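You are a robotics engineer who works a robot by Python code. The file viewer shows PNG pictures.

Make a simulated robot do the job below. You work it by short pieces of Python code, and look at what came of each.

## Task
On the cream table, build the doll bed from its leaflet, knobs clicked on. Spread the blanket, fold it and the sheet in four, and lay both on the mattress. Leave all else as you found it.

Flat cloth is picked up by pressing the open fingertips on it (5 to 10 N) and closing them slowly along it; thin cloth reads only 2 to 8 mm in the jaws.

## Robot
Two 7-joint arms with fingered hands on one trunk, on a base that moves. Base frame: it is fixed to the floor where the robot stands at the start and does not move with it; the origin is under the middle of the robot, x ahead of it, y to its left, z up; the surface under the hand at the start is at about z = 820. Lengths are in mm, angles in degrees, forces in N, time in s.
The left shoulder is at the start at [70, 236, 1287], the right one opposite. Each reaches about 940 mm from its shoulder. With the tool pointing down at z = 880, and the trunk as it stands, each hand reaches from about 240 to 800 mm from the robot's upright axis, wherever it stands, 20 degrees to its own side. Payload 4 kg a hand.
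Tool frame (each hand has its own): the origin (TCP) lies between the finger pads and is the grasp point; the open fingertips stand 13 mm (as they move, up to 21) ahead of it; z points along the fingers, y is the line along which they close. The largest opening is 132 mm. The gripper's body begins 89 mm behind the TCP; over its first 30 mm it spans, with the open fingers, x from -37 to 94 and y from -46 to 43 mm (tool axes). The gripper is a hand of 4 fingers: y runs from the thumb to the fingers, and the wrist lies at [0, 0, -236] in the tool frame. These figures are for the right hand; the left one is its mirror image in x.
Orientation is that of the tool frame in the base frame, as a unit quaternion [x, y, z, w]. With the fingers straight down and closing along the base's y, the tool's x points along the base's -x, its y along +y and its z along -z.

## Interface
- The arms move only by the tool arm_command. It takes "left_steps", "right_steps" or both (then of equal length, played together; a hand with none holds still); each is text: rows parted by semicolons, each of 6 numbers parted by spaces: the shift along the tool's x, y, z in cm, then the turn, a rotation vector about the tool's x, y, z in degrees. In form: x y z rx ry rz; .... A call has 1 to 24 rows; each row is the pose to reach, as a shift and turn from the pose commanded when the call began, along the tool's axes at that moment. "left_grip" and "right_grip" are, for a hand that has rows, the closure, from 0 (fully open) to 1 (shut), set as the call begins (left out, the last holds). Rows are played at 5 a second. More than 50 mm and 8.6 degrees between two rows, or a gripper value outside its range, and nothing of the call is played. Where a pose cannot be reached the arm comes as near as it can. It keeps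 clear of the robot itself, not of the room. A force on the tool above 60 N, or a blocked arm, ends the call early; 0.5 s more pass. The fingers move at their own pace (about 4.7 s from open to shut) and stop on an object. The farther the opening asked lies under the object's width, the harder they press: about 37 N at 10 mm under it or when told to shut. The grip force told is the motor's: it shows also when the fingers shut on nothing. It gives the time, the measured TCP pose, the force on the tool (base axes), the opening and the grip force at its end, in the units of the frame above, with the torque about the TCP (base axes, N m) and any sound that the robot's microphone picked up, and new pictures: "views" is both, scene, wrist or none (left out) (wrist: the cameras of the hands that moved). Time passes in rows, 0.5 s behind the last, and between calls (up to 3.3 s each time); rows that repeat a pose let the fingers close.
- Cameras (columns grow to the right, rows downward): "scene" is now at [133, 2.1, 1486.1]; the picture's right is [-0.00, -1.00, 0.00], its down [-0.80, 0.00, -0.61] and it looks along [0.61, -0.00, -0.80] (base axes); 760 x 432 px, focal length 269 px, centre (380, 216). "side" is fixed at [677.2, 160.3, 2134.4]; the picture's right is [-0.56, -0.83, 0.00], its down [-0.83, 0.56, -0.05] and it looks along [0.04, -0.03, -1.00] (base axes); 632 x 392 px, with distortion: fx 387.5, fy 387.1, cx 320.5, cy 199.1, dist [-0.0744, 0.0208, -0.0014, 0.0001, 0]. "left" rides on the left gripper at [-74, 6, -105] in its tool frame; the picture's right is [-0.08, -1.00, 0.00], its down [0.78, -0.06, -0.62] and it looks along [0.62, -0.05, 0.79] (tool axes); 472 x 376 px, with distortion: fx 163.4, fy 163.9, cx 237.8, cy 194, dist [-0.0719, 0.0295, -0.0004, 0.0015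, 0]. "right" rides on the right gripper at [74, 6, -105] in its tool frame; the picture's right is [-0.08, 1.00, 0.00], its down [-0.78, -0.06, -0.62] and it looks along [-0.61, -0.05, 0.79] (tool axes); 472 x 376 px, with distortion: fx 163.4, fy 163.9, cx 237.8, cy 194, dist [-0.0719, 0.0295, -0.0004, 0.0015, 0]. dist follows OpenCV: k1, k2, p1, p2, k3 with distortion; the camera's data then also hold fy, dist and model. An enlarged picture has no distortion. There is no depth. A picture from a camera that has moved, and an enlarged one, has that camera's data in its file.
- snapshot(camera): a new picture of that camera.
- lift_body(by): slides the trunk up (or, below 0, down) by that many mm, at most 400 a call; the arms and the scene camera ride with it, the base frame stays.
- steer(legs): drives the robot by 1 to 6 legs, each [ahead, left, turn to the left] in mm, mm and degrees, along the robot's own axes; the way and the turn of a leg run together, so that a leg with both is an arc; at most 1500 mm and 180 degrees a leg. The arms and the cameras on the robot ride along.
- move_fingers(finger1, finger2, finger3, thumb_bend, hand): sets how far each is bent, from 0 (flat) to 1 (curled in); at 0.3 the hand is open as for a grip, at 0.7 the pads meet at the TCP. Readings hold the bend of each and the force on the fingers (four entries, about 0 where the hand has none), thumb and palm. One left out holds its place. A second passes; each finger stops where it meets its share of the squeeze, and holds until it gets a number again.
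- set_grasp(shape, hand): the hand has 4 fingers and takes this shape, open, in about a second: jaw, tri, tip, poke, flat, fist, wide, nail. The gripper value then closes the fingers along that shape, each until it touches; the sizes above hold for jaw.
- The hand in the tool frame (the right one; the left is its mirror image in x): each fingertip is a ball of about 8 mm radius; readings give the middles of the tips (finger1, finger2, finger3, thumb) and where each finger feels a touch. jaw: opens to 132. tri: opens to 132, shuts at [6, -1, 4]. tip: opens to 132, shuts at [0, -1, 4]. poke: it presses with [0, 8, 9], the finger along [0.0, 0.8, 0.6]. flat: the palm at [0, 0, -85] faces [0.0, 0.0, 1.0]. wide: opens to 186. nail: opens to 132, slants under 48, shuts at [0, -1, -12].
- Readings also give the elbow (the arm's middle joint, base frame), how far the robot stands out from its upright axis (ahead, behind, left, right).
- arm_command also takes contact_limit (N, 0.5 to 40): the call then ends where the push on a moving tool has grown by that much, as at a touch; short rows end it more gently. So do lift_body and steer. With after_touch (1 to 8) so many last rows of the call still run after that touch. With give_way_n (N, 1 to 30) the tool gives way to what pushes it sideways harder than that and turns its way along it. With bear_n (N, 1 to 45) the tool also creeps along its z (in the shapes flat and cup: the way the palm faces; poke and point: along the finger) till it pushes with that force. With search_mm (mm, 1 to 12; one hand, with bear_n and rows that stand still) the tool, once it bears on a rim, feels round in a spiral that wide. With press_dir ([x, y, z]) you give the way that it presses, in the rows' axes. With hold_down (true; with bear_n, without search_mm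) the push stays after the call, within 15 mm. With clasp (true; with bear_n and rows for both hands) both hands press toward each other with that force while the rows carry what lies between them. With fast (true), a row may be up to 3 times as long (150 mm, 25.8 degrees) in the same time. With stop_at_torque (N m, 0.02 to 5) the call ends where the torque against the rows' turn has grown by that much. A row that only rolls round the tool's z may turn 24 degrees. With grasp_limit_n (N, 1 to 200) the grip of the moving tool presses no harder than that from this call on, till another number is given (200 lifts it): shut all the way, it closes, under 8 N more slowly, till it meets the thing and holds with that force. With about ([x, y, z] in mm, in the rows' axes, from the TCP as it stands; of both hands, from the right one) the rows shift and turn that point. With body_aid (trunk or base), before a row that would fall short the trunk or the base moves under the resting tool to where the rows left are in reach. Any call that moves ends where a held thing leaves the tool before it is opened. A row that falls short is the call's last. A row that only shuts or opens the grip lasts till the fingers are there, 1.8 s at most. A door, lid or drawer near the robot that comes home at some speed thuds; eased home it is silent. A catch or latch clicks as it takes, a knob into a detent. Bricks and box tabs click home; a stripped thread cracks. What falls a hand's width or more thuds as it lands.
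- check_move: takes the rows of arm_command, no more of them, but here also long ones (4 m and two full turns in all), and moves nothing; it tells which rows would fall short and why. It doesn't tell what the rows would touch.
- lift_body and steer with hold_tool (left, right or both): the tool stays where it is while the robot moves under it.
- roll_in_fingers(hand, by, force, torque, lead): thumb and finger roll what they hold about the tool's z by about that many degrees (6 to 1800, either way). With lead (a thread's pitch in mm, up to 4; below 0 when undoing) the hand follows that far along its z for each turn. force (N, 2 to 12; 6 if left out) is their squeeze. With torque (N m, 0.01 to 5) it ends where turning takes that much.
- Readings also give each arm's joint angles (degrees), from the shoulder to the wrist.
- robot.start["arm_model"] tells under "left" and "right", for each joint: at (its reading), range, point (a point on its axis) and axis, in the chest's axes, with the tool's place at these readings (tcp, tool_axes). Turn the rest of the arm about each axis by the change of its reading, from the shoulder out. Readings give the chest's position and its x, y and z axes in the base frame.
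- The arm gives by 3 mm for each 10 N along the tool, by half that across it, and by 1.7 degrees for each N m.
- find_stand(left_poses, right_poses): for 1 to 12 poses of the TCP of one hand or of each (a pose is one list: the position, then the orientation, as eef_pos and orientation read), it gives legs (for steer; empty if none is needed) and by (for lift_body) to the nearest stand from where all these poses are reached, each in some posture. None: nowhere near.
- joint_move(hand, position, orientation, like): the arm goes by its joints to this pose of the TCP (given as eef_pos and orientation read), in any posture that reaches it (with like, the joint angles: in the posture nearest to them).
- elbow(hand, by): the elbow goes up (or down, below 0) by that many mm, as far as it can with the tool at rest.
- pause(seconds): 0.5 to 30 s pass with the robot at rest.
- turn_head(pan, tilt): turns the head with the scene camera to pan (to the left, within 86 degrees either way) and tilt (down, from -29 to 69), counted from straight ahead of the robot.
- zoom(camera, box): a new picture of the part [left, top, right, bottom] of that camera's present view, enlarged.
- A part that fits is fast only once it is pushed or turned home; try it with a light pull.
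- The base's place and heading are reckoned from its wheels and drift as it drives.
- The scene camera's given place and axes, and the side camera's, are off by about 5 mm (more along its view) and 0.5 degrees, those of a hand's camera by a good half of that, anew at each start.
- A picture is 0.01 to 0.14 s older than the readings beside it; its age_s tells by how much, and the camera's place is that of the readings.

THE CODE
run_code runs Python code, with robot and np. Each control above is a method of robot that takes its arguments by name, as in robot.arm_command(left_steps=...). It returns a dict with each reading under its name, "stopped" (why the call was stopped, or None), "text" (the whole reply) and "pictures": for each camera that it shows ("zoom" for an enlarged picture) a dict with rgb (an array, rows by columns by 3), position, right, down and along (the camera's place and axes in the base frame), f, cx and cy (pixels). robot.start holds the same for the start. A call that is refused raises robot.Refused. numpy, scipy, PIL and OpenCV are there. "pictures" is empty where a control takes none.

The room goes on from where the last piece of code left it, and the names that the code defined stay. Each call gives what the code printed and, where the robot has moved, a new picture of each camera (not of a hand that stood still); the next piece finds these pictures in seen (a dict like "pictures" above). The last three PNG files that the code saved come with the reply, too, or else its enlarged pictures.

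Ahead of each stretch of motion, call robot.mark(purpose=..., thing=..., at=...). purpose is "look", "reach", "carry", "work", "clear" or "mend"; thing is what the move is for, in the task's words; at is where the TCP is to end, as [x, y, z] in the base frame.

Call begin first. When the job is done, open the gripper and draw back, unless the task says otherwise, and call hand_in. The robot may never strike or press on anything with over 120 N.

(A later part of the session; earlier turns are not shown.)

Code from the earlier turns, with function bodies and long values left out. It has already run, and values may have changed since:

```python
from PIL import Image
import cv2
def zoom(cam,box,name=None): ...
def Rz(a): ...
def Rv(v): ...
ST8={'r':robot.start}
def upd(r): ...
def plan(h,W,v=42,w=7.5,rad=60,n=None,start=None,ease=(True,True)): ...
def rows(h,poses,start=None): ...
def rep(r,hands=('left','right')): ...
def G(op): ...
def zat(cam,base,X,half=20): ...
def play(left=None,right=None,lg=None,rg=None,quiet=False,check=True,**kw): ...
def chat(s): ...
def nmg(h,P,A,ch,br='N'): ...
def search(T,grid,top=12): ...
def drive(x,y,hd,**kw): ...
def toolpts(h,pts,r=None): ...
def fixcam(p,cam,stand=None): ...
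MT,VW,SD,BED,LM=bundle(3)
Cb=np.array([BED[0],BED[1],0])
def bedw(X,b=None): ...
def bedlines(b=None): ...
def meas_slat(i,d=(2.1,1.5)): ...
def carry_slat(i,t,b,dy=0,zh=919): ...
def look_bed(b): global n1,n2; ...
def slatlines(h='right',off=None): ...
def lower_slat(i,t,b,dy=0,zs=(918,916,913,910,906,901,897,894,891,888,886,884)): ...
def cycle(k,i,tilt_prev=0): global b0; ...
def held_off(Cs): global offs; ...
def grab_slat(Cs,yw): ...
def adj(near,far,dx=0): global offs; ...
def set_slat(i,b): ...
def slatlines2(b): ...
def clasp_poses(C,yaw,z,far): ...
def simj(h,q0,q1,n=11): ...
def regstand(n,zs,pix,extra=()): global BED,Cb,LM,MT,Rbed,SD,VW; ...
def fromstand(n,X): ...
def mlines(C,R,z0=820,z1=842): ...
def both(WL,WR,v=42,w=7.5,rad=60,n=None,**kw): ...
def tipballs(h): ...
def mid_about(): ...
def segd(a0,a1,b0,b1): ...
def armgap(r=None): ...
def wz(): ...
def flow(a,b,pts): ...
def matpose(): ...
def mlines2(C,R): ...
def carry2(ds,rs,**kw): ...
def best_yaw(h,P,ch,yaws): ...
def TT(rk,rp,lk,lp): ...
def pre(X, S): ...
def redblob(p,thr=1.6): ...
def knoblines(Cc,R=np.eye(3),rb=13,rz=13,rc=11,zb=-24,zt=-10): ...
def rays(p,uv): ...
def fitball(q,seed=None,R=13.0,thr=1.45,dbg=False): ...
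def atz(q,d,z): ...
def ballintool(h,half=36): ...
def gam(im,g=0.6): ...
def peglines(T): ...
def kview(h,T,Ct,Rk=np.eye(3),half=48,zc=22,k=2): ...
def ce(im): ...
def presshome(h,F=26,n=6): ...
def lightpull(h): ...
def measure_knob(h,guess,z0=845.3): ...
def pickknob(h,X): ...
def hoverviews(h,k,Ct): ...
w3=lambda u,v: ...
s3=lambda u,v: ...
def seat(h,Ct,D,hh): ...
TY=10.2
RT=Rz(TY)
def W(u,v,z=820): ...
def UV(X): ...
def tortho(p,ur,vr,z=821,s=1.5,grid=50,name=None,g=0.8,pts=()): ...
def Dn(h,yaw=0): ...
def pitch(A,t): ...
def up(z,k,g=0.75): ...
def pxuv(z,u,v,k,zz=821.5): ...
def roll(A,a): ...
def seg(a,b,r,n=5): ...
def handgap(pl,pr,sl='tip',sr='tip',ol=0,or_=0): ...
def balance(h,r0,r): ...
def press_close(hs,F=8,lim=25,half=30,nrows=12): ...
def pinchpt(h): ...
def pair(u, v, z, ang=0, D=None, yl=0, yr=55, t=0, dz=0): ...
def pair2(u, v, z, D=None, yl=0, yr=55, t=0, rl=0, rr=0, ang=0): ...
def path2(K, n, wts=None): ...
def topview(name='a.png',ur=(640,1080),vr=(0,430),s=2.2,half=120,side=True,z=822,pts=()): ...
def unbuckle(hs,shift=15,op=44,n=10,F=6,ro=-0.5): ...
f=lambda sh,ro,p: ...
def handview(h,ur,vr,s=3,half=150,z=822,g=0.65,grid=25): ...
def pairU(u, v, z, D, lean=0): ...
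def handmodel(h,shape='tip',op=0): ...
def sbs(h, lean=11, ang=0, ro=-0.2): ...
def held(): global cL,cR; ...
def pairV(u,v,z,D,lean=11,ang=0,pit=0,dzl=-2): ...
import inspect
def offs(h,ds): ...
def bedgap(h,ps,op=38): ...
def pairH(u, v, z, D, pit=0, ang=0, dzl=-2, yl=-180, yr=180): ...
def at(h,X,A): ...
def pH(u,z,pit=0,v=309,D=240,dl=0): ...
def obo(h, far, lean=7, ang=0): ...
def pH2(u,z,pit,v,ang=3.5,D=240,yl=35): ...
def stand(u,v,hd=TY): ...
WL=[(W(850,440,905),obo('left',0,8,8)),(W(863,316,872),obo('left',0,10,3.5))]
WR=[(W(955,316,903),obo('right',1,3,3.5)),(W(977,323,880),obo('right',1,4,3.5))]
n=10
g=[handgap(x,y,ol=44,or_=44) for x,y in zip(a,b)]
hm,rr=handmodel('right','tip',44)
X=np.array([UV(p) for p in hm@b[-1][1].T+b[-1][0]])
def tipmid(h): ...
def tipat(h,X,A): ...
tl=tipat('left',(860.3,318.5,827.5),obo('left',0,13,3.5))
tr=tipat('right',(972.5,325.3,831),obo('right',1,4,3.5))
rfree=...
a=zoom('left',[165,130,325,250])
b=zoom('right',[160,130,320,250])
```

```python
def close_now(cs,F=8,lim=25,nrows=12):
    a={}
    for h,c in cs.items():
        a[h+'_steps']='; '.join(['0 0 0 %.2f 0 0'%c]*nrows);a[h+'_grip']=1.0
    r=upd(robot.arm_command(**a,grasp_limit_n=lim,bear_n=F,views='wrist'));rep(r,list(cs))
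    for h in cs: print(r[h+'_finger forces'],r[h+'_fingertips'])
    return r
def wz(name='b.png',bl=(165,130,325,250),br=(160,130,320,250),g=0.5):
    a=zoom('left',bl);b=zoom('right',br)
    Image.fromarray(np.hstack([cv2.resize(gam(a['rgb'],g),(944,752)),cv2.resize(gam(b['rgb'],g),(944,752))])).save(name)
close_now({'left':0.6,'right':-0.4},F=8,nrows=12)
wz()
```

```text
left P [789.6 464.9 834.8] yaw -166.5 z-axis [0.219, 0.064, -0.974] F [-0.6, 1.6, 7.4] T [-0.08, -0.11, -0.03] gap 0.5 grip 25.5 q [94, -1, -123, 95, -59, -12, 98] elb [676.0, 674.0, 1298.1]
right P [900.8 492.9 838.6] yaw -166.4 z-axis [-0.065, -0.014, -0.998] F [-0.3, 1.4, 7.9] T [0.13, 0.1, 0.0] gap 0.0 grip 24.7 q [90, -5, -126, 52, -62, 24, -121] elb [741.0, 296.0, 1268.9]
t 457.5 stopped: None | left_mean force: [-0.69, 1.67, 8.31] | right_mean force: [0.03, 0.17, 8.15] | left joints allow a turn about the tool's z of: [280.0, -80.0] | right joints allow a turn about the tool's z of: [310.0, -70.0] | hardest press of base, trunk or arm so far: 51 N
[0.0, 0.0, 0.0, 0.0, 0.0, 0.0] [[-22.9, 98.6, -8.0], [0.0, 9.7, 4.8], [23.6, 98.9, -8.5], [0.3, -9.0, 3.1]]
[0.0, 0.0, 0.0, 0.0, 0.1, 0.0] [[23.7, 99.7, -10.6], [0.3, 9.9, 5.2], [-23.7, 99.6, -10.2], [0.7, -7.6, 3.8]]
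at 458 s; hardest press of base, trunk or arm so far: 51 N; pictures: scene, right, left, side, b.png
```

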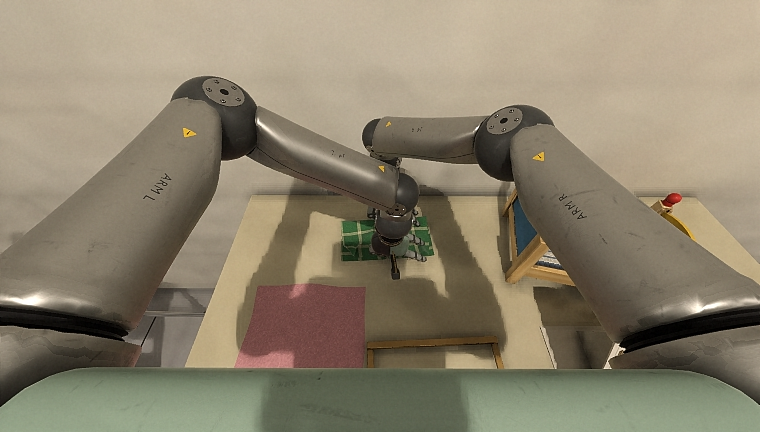

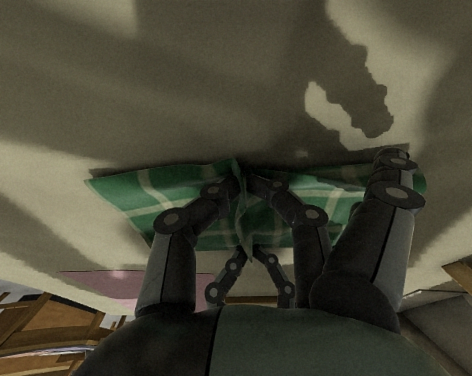

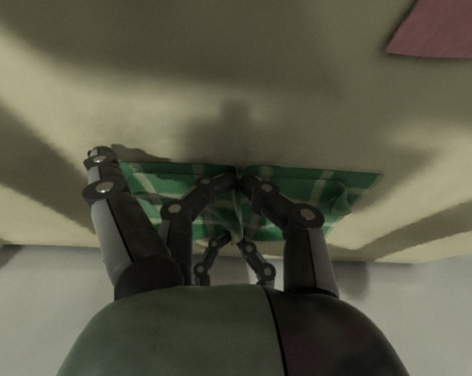

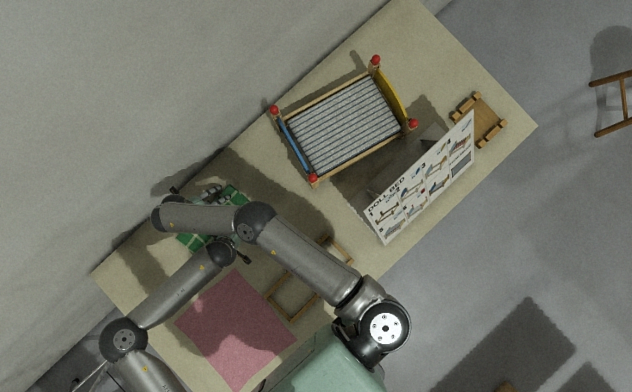

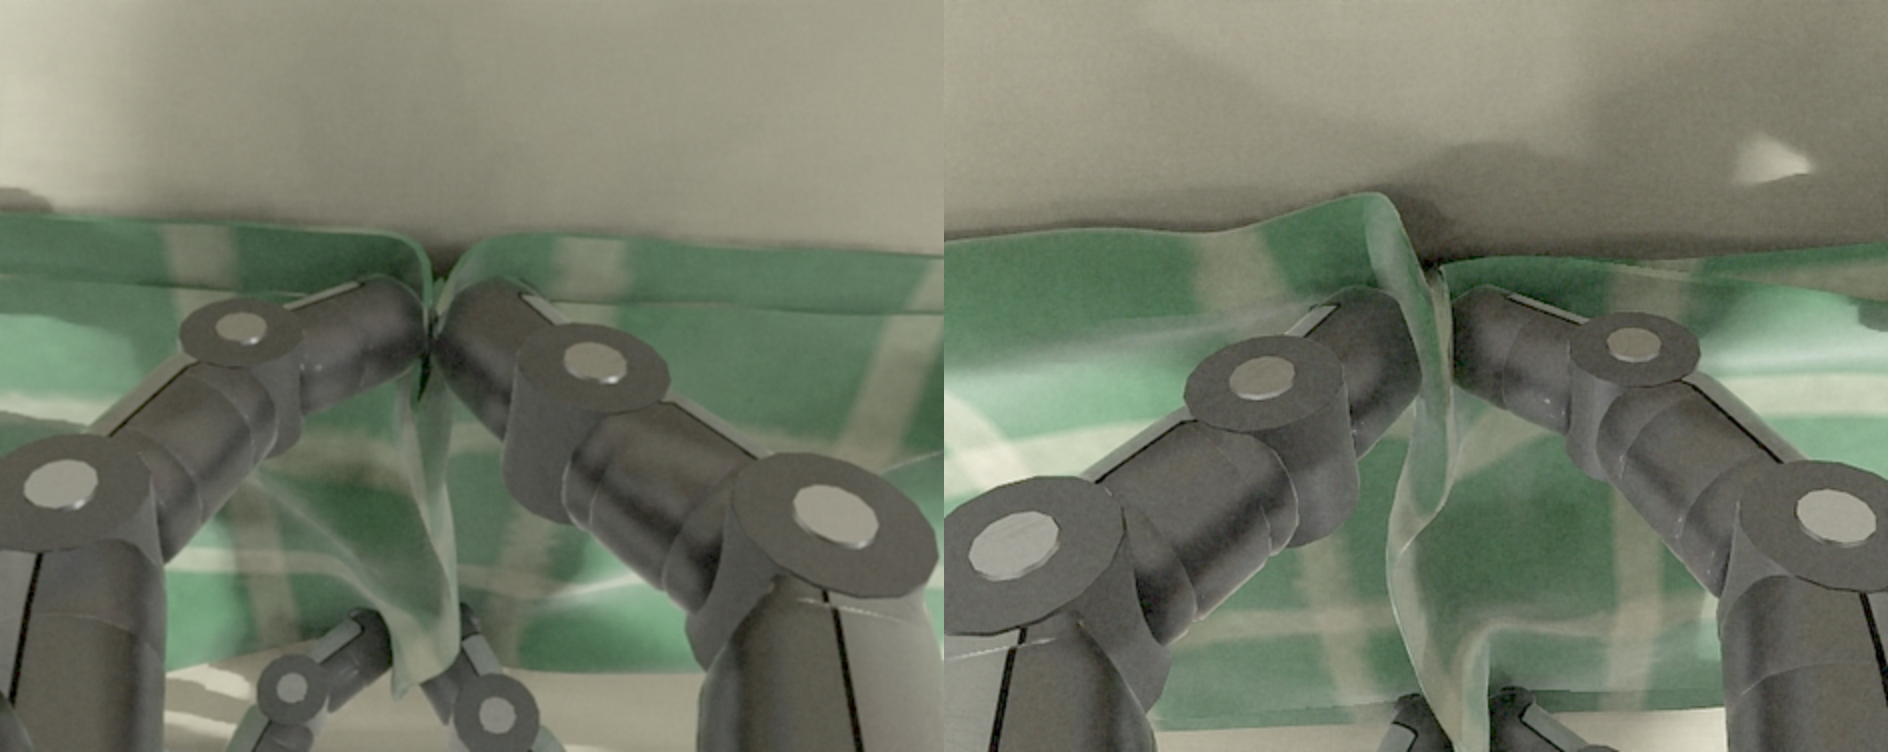

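```python
cL=pinchpt('left');cR=pinchpt('right');print(held())
ds=[(0,0,5),(-1,0,12),(-2,0,22),(-3,0,32),(-4,0,38)]
robot.mark(purpose='work',thing='blanket',at=np.round(W(840,185,842)).tolist())
play(offs('left',ds),offs('right',ds),views='wrist');print(held(),armgap())
wz(bl=(165,110,325,240),br=(160,110,320,240))
```

```text
(array([860.5, 317.5, 831. ]), array([974.1, 324.5, 834.1]))
left P [784.8 463.8 869. ] yaw -166.5 z-axis [0.217, 0.062, -0.974] F [0.2, 0.6, 0.6] T [-0.09, -0.09, -0.02] gap 0.2 grip 25.1 q [98, 1, -120, 100, -62, -10, 101] elb [673.9, 682.9, 1320.9]
right P [896.7 491.5 873.6] yaw -166.4 z-axis [-0.068, -0.018, -0.997] F [-0.3, -0.2, -0.2] T [0.01, 0.13, 0.0] gap 0.0 grip 25.4 q [94, -3, -124, 58, -64, 24, -119] elb [746.0, 282.7, 1295.9]
t 459.8 stopped: None | left joints allow a turn about the tool's z of: [290.0, -80.0] | right joints allow a turn about the tool's z of: [300.0, -70.0] | hardest press of base, trunk or arm so far: 51 N
(array([855.4, 317. , 865.1]), array([969.8, 323.8, 869.1])) 118
at 460 s; hardest press of base, trunk or arm so far: 51 N; pictures: scene, right, left, side, b.png
```

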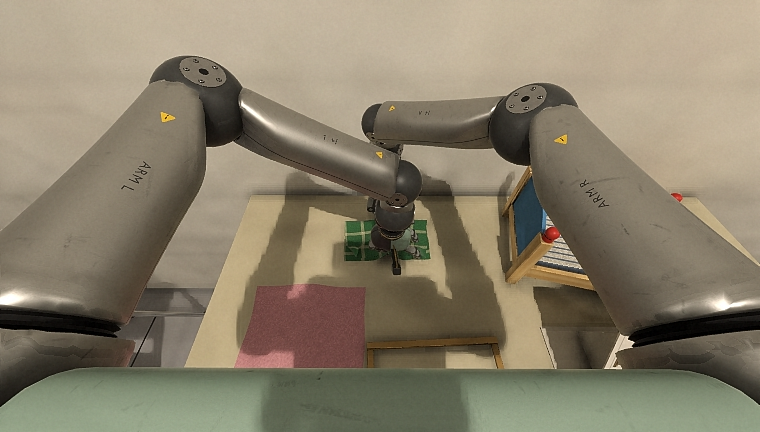

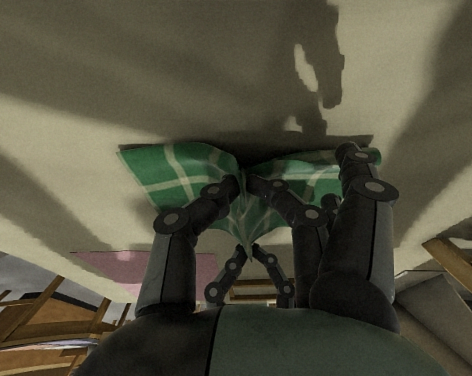

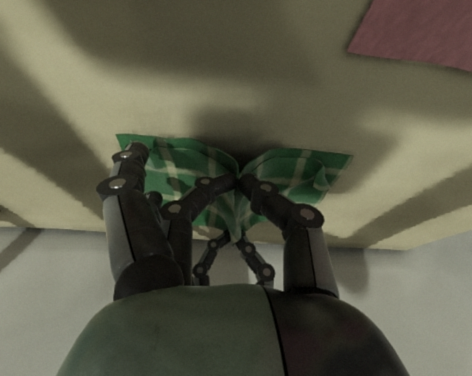

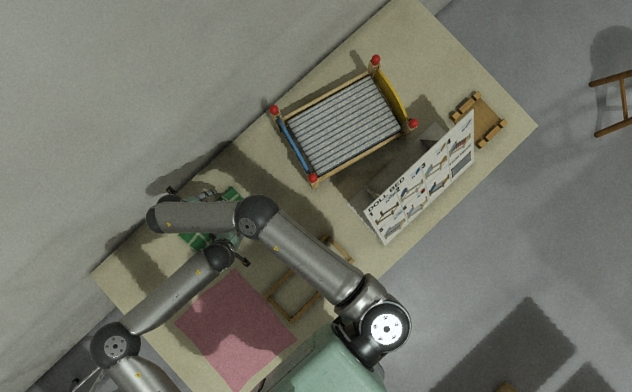

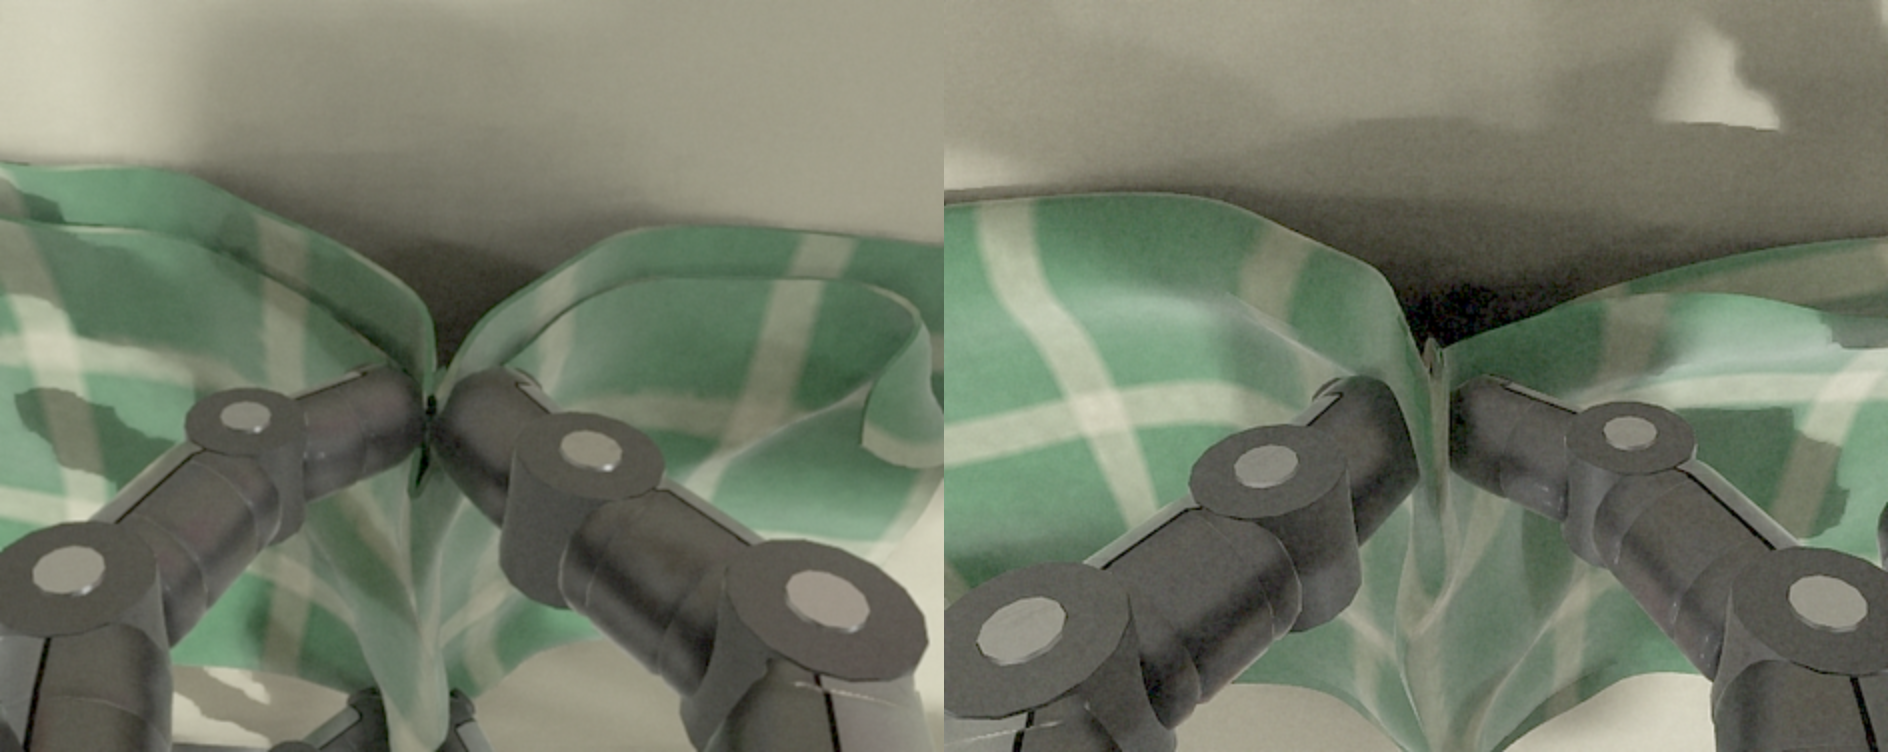

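```python
Do=114.0
def pairO(u,v,z,ang=0,D=None,ln=13,lf=5,near='left',tilt=0):
    D=D or Do;e=Rz(ang)@[1,0,0];out=[]
    for h,c,dz in (('left',cL,-3),('right',cR,0)):
        far=h!=near
        A=Rv(RT@Rz(ang)@np.array([tilt,0,0.]))@obo(h,far,lf if far else ln,ang)
        out.append((RT@(np.array([u,v,z+dz])+(1 if far else -1)*e*D/2)-A@c,A))
    return out
K=[pairO(905,324,915,3),pairO(893,335,960,1.5),pairO(885,350,988,0)]
pl,pr=path2(K,9)
print([handgap(a,b) for a,b in zip(pl,pr)])
play(pl,pr,views='wrist');print(held(),armgap())
wz(bl=(170,80,310,200),br=(170,80,310,200))
```

```text
[14, 15, 15, 15, 15, 15, 15, 15, 15]
left P [751.4 491.6 989.7] yaw -169.5 z-axis [0.221, 0.046, -0.974] F [-0.4, 0.9, 0.5] T [-0.16, -0.13, -0.04] gap 0.2 grip 24.9 q [112, 10, -111, 117, -69, -1, 105] elb [643.9, 733.0, 1406.9]
right P [863.7 512.7 992.9] yaw -169.7 z-axis [-0.087, -0.016, -0.996] F [-0.3, -0.2, -0.4] T [0.03, 0.09, 0.02] gap 0.0 grip 25.2 q [107, -1, -118, 69, -71, 30, -110] elb [737.1, 273.8, 1376.0]
t 462.0 stopped: None | left joints allow a turn about the tool's z of: [290.0, -70.0] | right joints allow a turn about the tool's z of: [290.0, -80.0] | hardest press of base, trunk or arm so far: 51 N
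(array([827.4, 350.2, 985.8]), array([940.9, 350.5, 988.4])) 139
at 464 s; hardest press of base, trunk or arm so far: 51 N; pictures: scene, right, left, side, b.png
```

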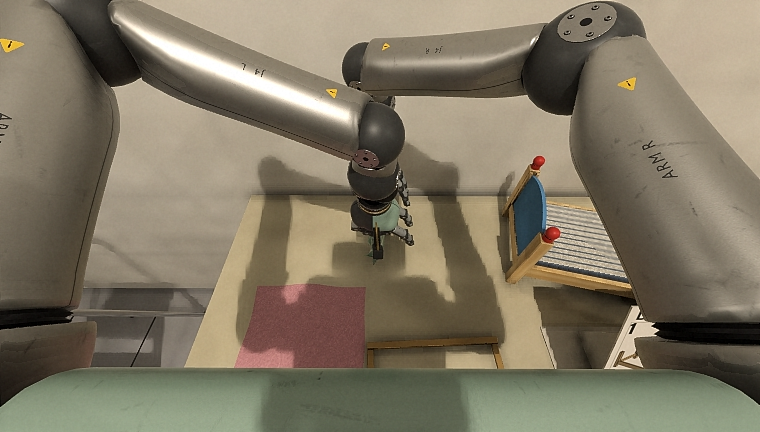

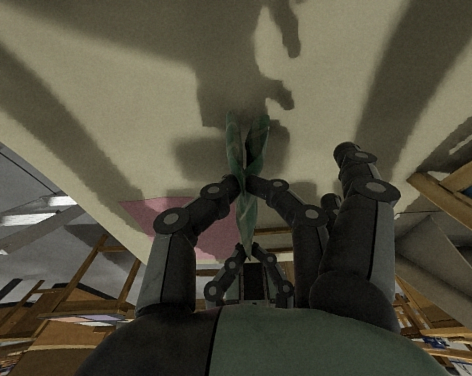

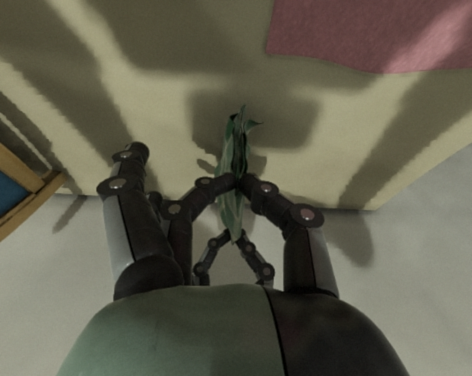

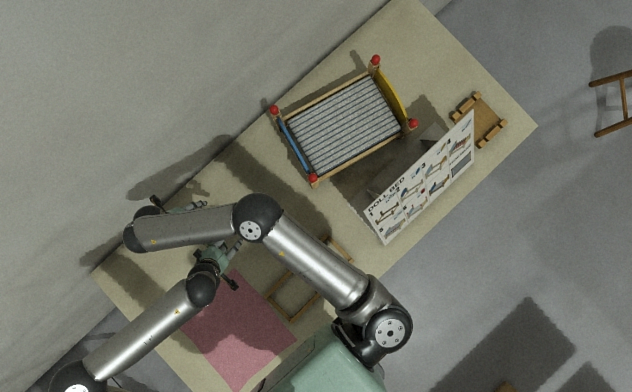

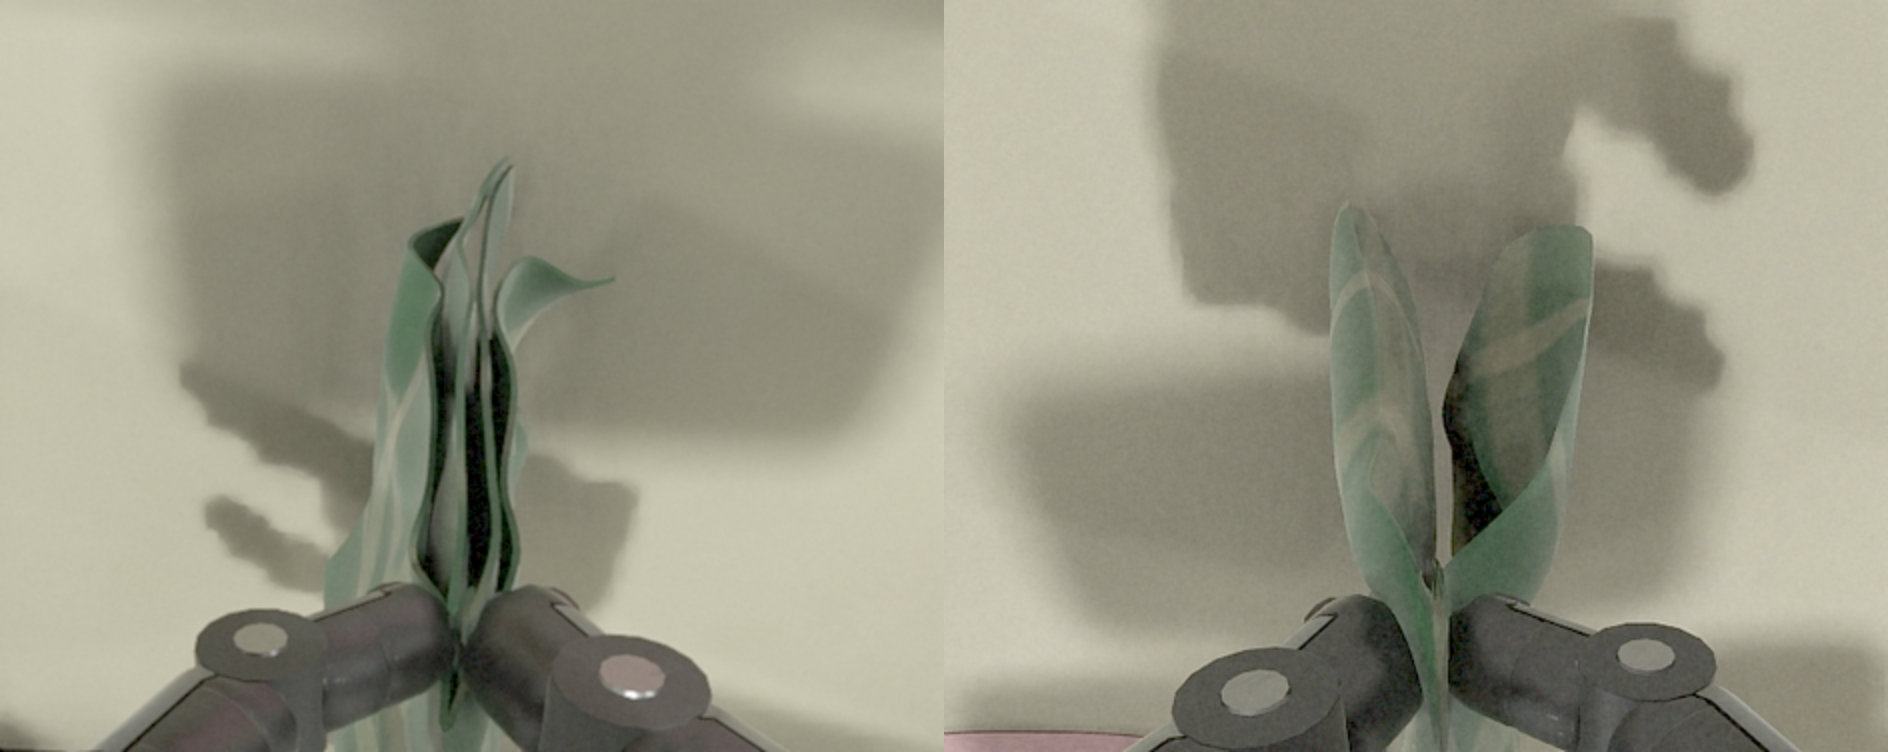

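```python
K=[pairO(885,v,z) for v,z in ((344,968),(324,953),(290,919),(245,877),(216,854),(198,845),(184,843))]
pl,pr=path2(K,15)
print(min(bedgap('right',pr)),min(bedgap('left',pl)))
play(pl,pr,views='wrist');print(held(),armgap())
wz(bl=(170,100,410,290),br=(70,100,310,290))
```

```text
110 89
left P [781.2 325.6 843.3] yaw -169.9 z-axis [0.222, 0.035, -0.974] F [0.9, 1.2, 1.1] T [-0.16, -0.09, -0.03] gap 0.2 grip 25.2 q [88, -17, -114, 78, -68, -11, 97] elb [669.0, 570.9, 1263.0]
right P [895.2 346.7 846. ] yaw -169.5 z-axis [-0.089, -0.014, -0.996] F [-1.5, 0.0, 0.0] T [-0.03, 0.08, 0.02] gap 0.0 grip 24.8 q [95, 18, -125, 77, -61, 16, -121] elb [761.1, 154.9, 1298.9]
t 467.2 stopped: None | left joints allow a turn about the tool's z of: [270.0, -80.0] | right joints allow a turn about the tool's z of: [300.0, -60.0] | hardest press of base, trunk or arm so far: 51 N
(array([827.3, 181.5, 839.4]), array([942.5, 181.6, 841.5])) 142
at 467 s; hardest press of base, trunk or arm so far: 51 N; pictures: scene, right, left, side, b.png
```

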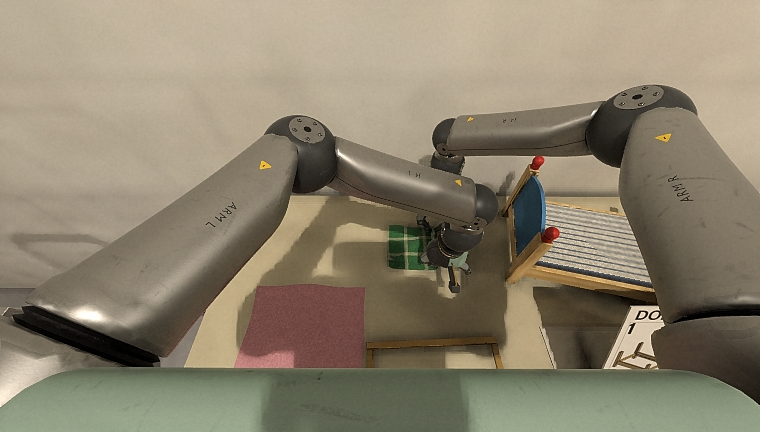

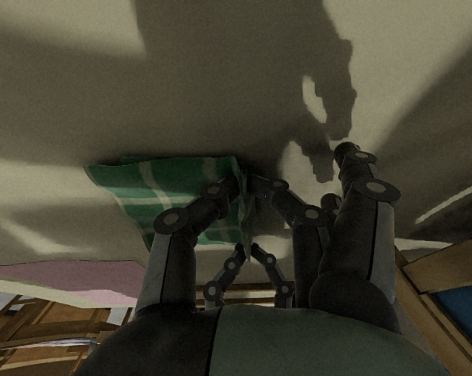

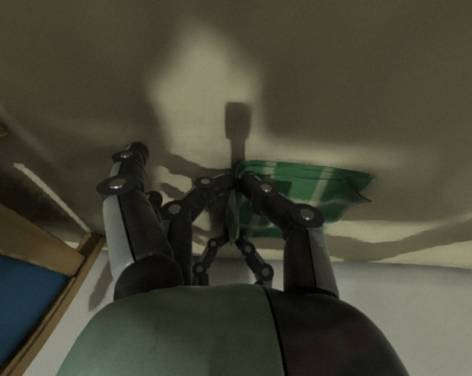

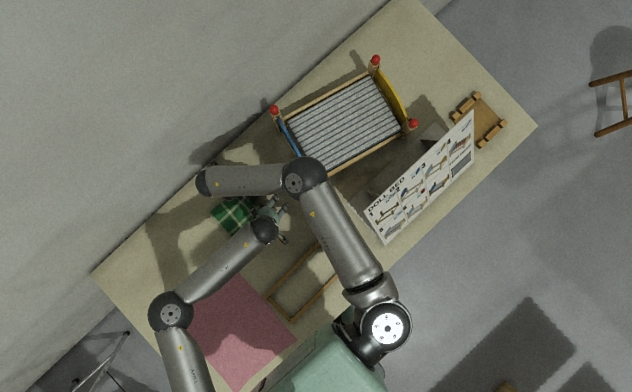

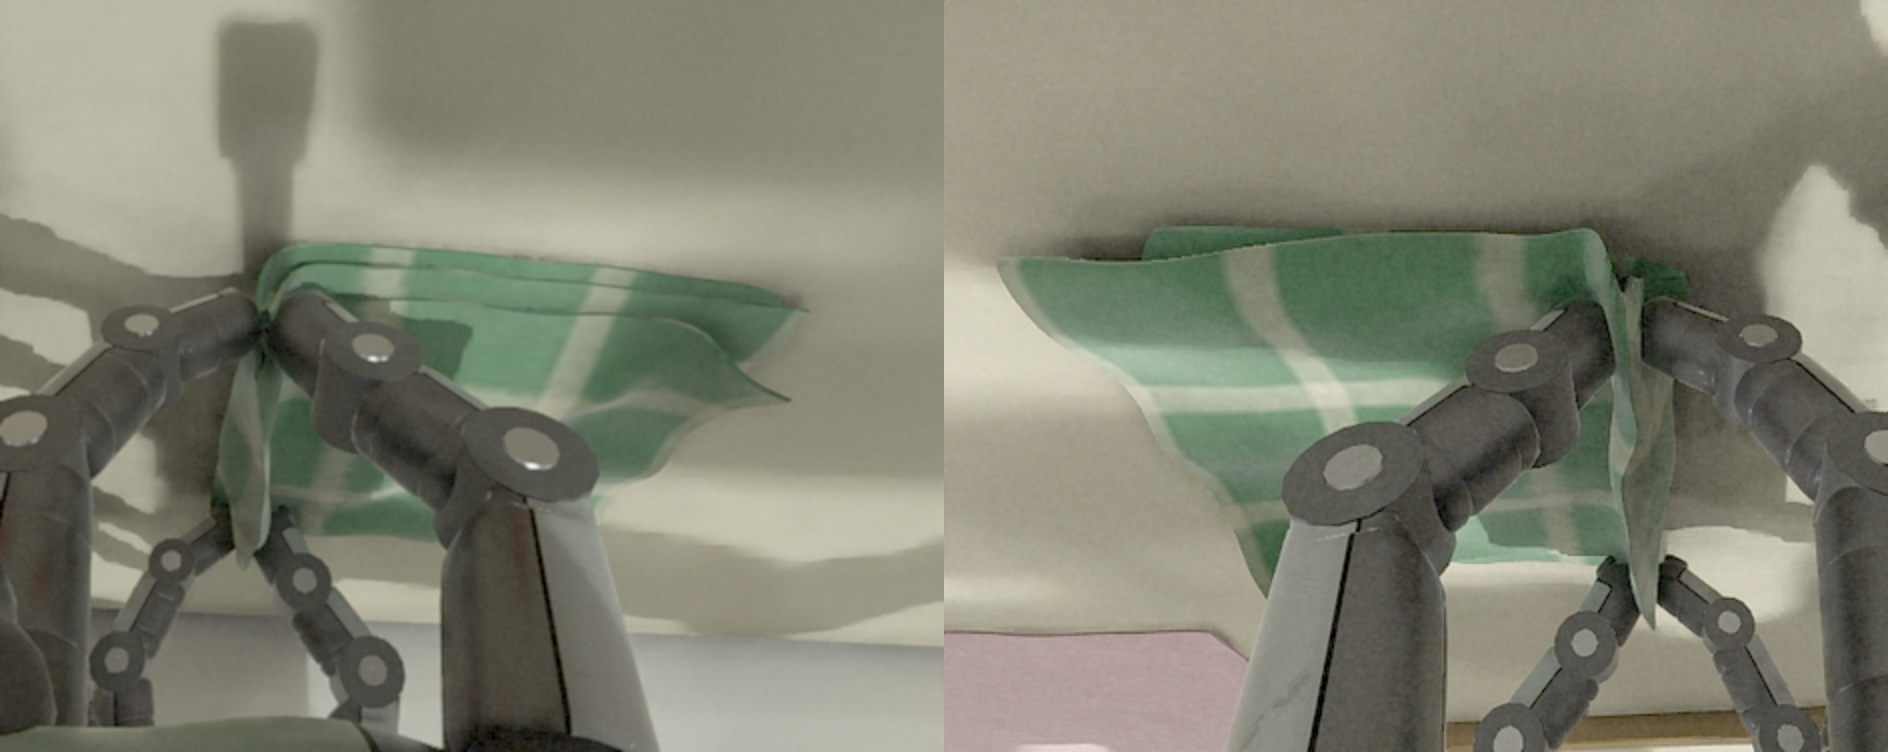

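```python
ds=[(0,0,.5),(0,0,1.5),(0,0,4),(0,0,9),(0,2,20),(0,8,42),(-3,22,66),(-5,32,78)]
robot.mark(purpose='clear',thing='blanket',at=np.round(offs('right',ds)[-1][0]).tolist())
play(offs('left',ds),offs('right',ds),lg=G(44),rg=G(44),views='wrist')
wz(bl=(170,70,370,230),br=(100,70,300,230),g=0.55)
pS=fixcam(robot.snapshot(camera='scene')['pictures']['scene'],'scene');pD=fixcam(robot.snapshot(camera='side')['pictures']['side'],'side',0)
zd=fixcam(zat('side',pD,W(612,515,821),75),'side',0)
Image.fromarray(tortho(zd,(410,820),(320,720),z=821,s=2.3,g=0.7)).save('a.png')
z2=zoom('side',[180,230,500,392]);Image.fromarray(up(z2,2,0.6)).save('c.png')
```

```text
left P [770.4 358.5 921.6] yaw -169.9 z-axis [0.224, 0.034, -0.974] F [-0.7, 0.6, 0.7] T [-0.13, -0.08, -0.03] gap 43.9 grip 0.1 q [98, -10, -108, 93, -73, -7, 103] elb [673.8, 613.1, 1322.0]
right P [884.6 379.6 924.9] yaw -169.5 z-axis [-0.087, -0.014, -0.996] F [0.2, 0.1, -0.2] T [0.0, 0.06, 0.01] gap 43.7 grip 0.0 q [102, 18, -120, 82, -67, 20, -116] elb [757.0, 161.8, 1343.8]
t 470.6 stopped: None | left joints allow a turn about the tool's z of: [160.0, -70.0] | right joints allow a turn about the tool's z of: [290.0, -70.0] | hardest press of base, trunk or arm so far: 51 N
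at 471 s; hardest press of base, trunk or arm so far: 51 N; pictures: scene, right, left, side, b.png, a.png, c.png
```

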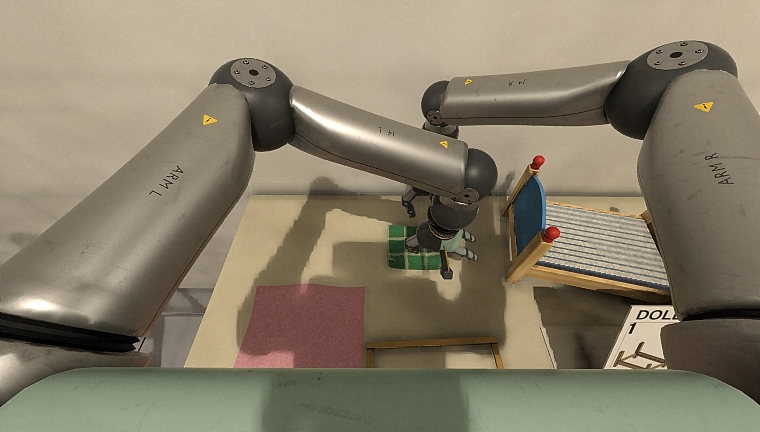

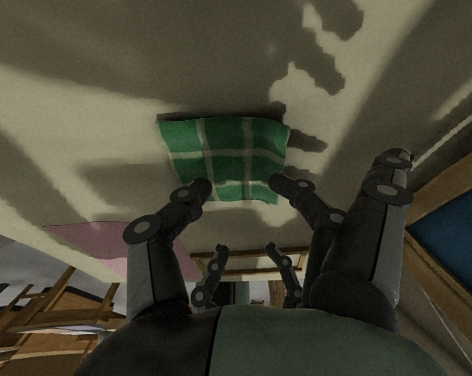

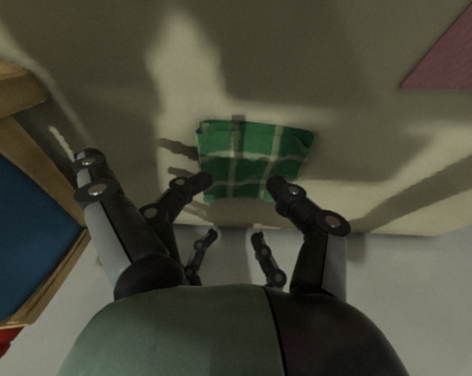

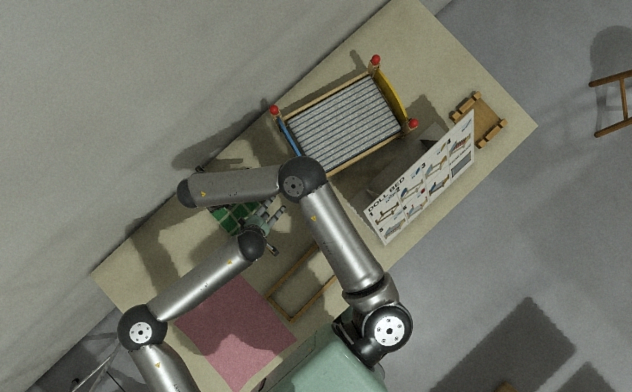

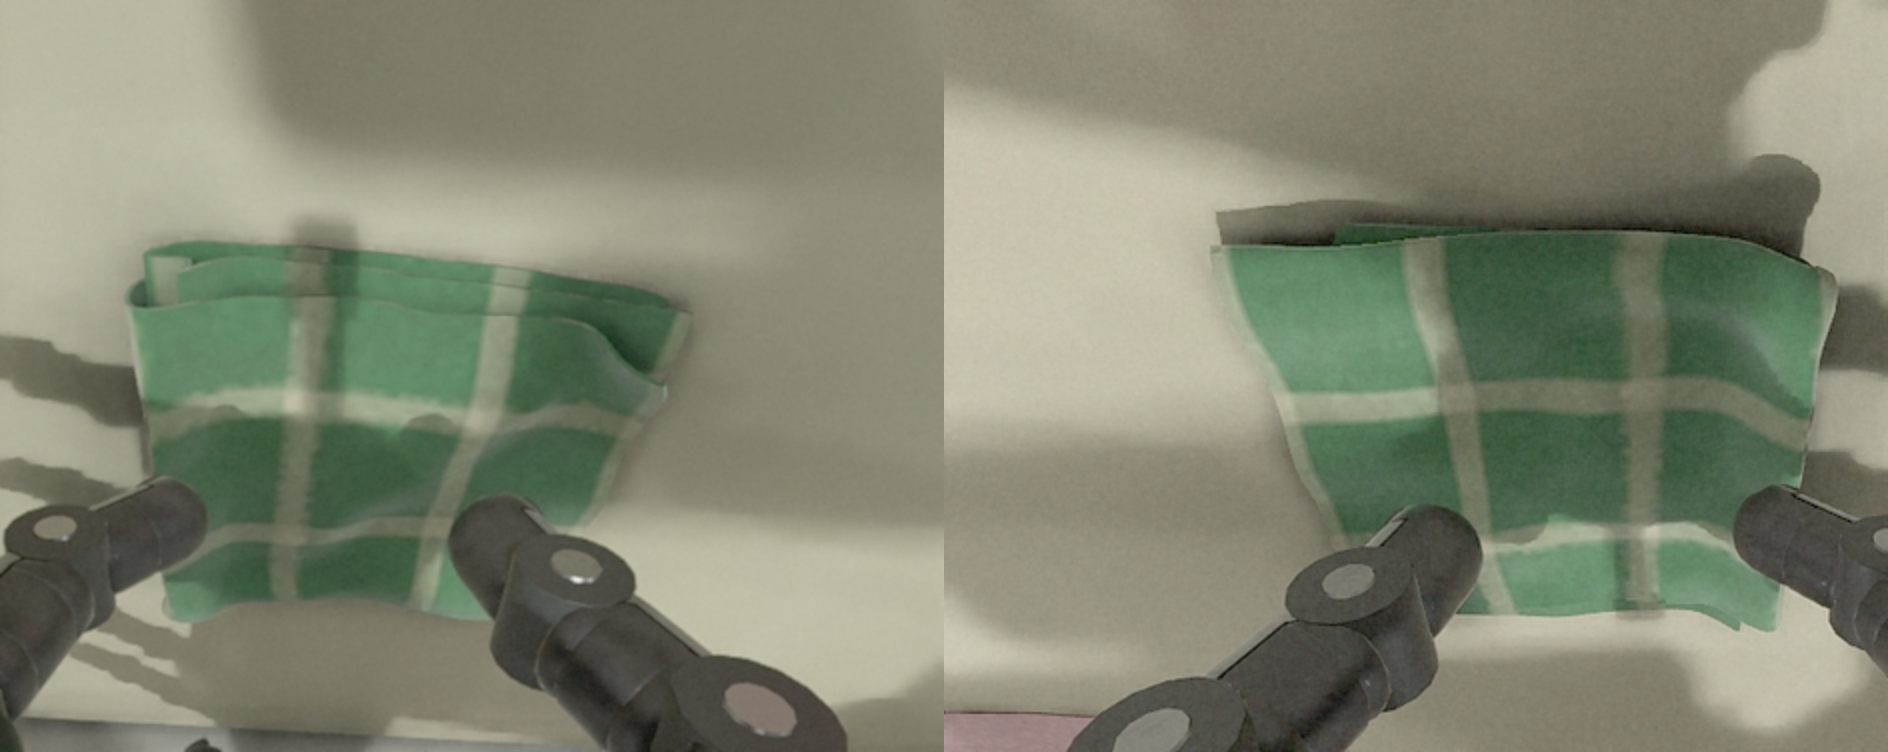

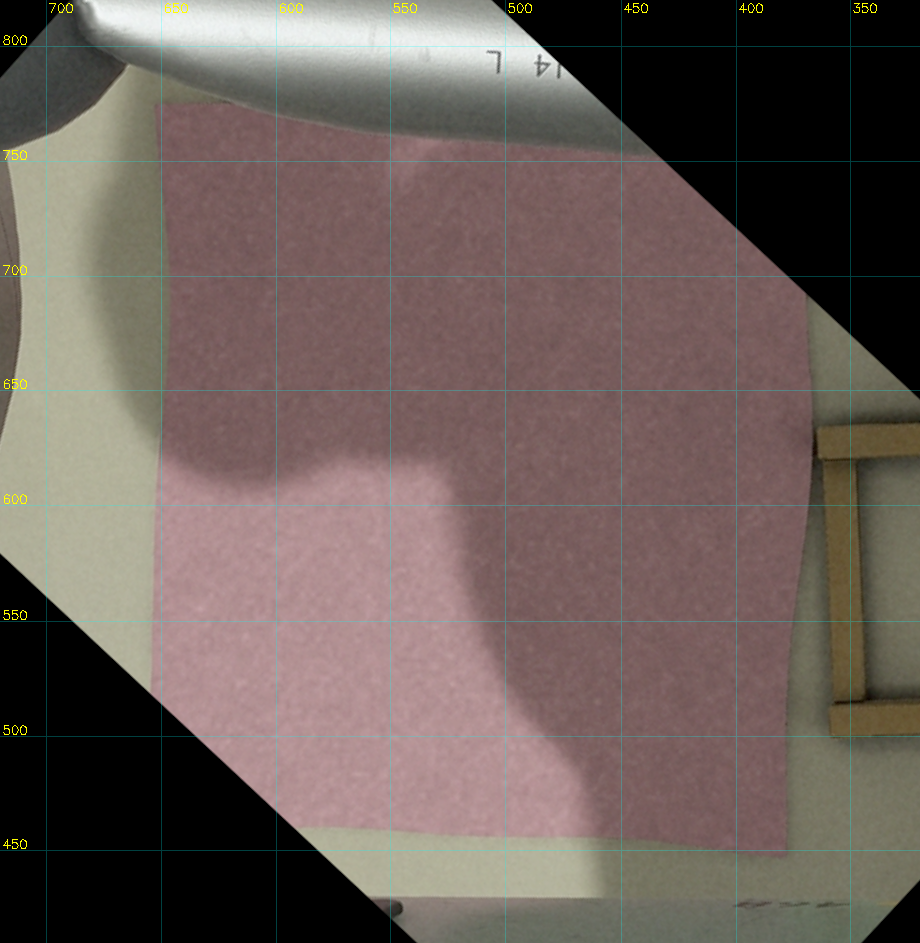

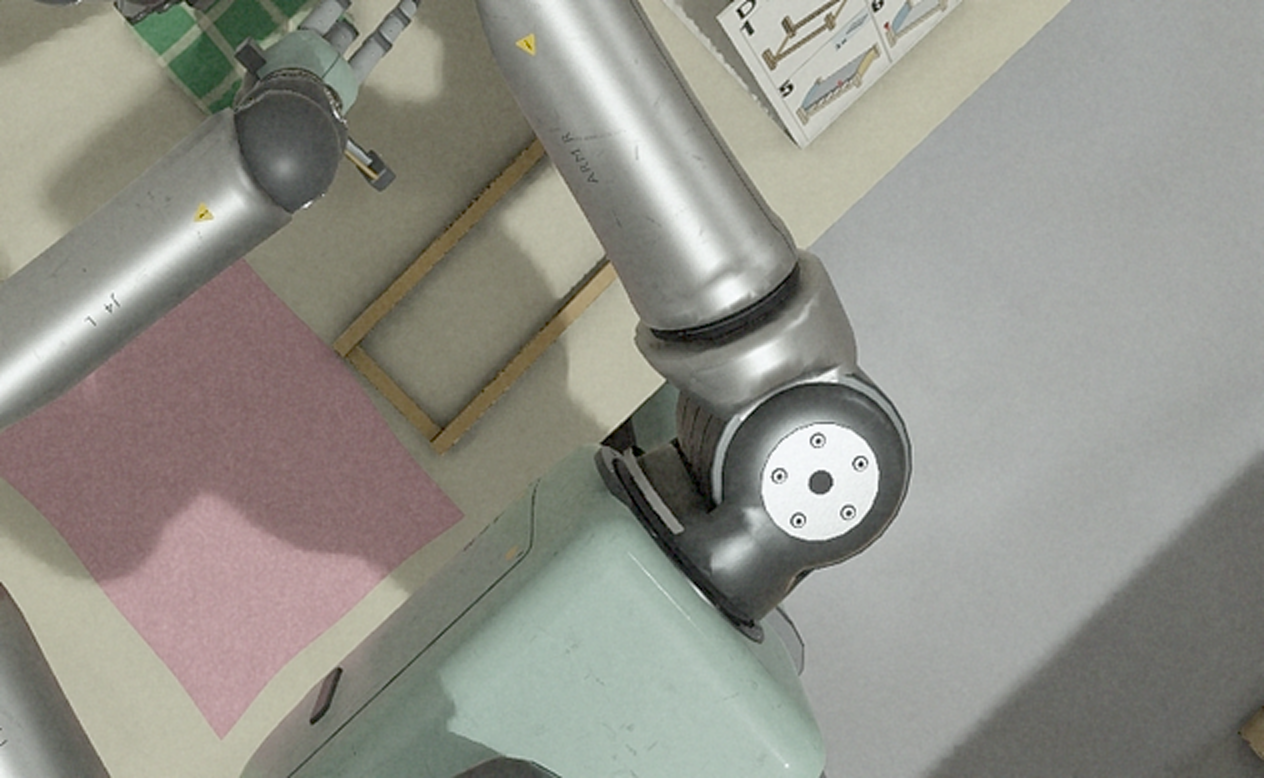

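```python
for (u0,v0,hd) in ((280,413,TY),(290,413,TY+6),(260,413,TY+8),(300,413,TY+10)):
    ch=chat((*stand(u0,v0,hd),1290))
    m=lambda h,Xs,A:[round(nmg(h,W(*X),A,ch)) for X in Xs]
    print(u0,v0,hd,'R',m('right',((603,391,836),(640,400,1000),(835,400,842)),Dn('right',88)),'L',m('left',((610,631,836),(640,640,1000),(835,640,842)),Dn('left',-90)),
      '| R far',m('right',((835,520,836),(835,520,1000)),obo('right',1,4)),'L near',m('left',((695,520,836),(695,520,1000)),obo('left',0,6)),
      '| L far',m('left',((835,520,836),(835,520,1000)),obo('left',1,4)),'R near',m('right',((695,520,836),(695,520,1000)),obo('right',0,6)))
print(UV(np.r_[Cb[:2],0]),[UV(np.r_[LM[k][:2],0])[:2].round() for k in('FL','NL','FR','NR')])
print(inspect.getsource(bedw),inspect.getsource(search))
```

```text
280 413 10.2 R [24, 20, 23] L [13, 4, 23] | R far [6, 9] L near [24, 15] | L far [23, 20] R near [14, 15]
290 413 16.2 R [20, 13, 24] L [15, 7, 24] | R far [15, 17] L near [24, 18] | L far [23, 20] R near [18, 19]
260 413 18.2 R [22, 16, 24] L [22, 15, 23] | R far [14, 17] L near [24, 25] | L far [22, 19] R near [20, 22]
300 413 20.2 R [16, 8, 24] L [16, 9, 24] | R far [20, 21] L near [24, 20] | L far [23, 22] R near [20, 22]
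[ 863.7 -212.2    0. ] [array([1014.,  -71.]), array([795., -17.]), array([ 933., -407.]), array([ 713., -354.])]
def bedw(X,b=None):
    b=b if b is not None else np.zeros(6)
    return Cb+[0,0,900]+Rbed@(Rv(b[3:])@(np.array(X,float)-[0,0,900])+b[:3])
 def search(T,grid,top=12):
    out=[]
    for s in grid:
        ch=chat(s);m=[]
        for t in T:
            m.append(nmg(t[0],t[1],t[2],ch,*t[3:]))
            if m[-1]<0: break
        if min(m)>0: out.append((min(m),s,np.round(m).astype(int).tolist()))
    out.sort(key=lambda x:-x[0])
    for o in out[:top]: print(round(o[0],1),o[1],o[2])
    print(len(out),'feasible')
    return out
at 471 s; hardest press of base, trunk or arm so far: 51 N; pictures: none, as the robot has not moved
```

```python
robot.mark(purpose='reach',thing='sheet',at=np.round(W(603,391,838)).tolist())
drive(*stand(260,413,TY+8))
WL=[(W(670,520,915),Dn('left',-45)),(W(608,630,872),Dn('left',-90))]
WR=[(W(740,365,915),Dn('right',135)),(W(601,393,875),Dn('right',87))]
n=max(len(plan('left',WL)),len(plan('right',WR)))+1
a=plan('left',WL,n=n-1);a=a+[a[-1]];b=plan('right',WR,n=n)
g=[handgap(x,y,ol=44,or_=44) for x,y in zip(a,b)];print(n,g)
print(robot.check_move(left_steps=rows('left',a),right_steps=rows('right',b))['text'][:200])
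topview('a.png',(420,1020),(130,720),s=1.55,half=150)
```

```text
left P [648.5 482.8 922.1] yaw -161.8 z-axis [0.217, 0.065, -0.974] F [-0.8, 0.3, 0.5] T [-0.08, -0.08, -0.01] gap 43.9 grip 0.0 q [98, -10, -108, 93, -73, -7, 103] elb [517.1, 721.0, 1321.9]
right P [758.1 520.  925.2] yaw -161.5 z-axis [-0.083, -0.028, -0.996] F [0.2, 0.3, -0.2] T [-0.03, 0.04, 0.02] gap 43.7 grip 0.1 q [102, 17, -120, 82, -68, 19, -116] elb [663.0, 286.1, 1344.0]
t 472.5 stopped: None | hardest press of base, trunk or arm so far: 51 N
[178.5, 455.3, 18.4] [183.7, 456.3, 1287.8]
16 [10, 1, 0, 5, 14, 24, 32, 39, 50, 59, 68, 77, 88, 96, 99, 97]
every row is in reach
left fingertips at the last pose, as now bent (base frame): [[383.0, 731.0, 884.0], [458.0, 721.0, 867.0], [390.0, 686.0, 884.0], [519.0, 732.0, 868.0]]
right fingertips at the l
at 473 s; hardest press of base, trunk or arm so far: 51 N; pictures: scene, right, left, side, a.png
```

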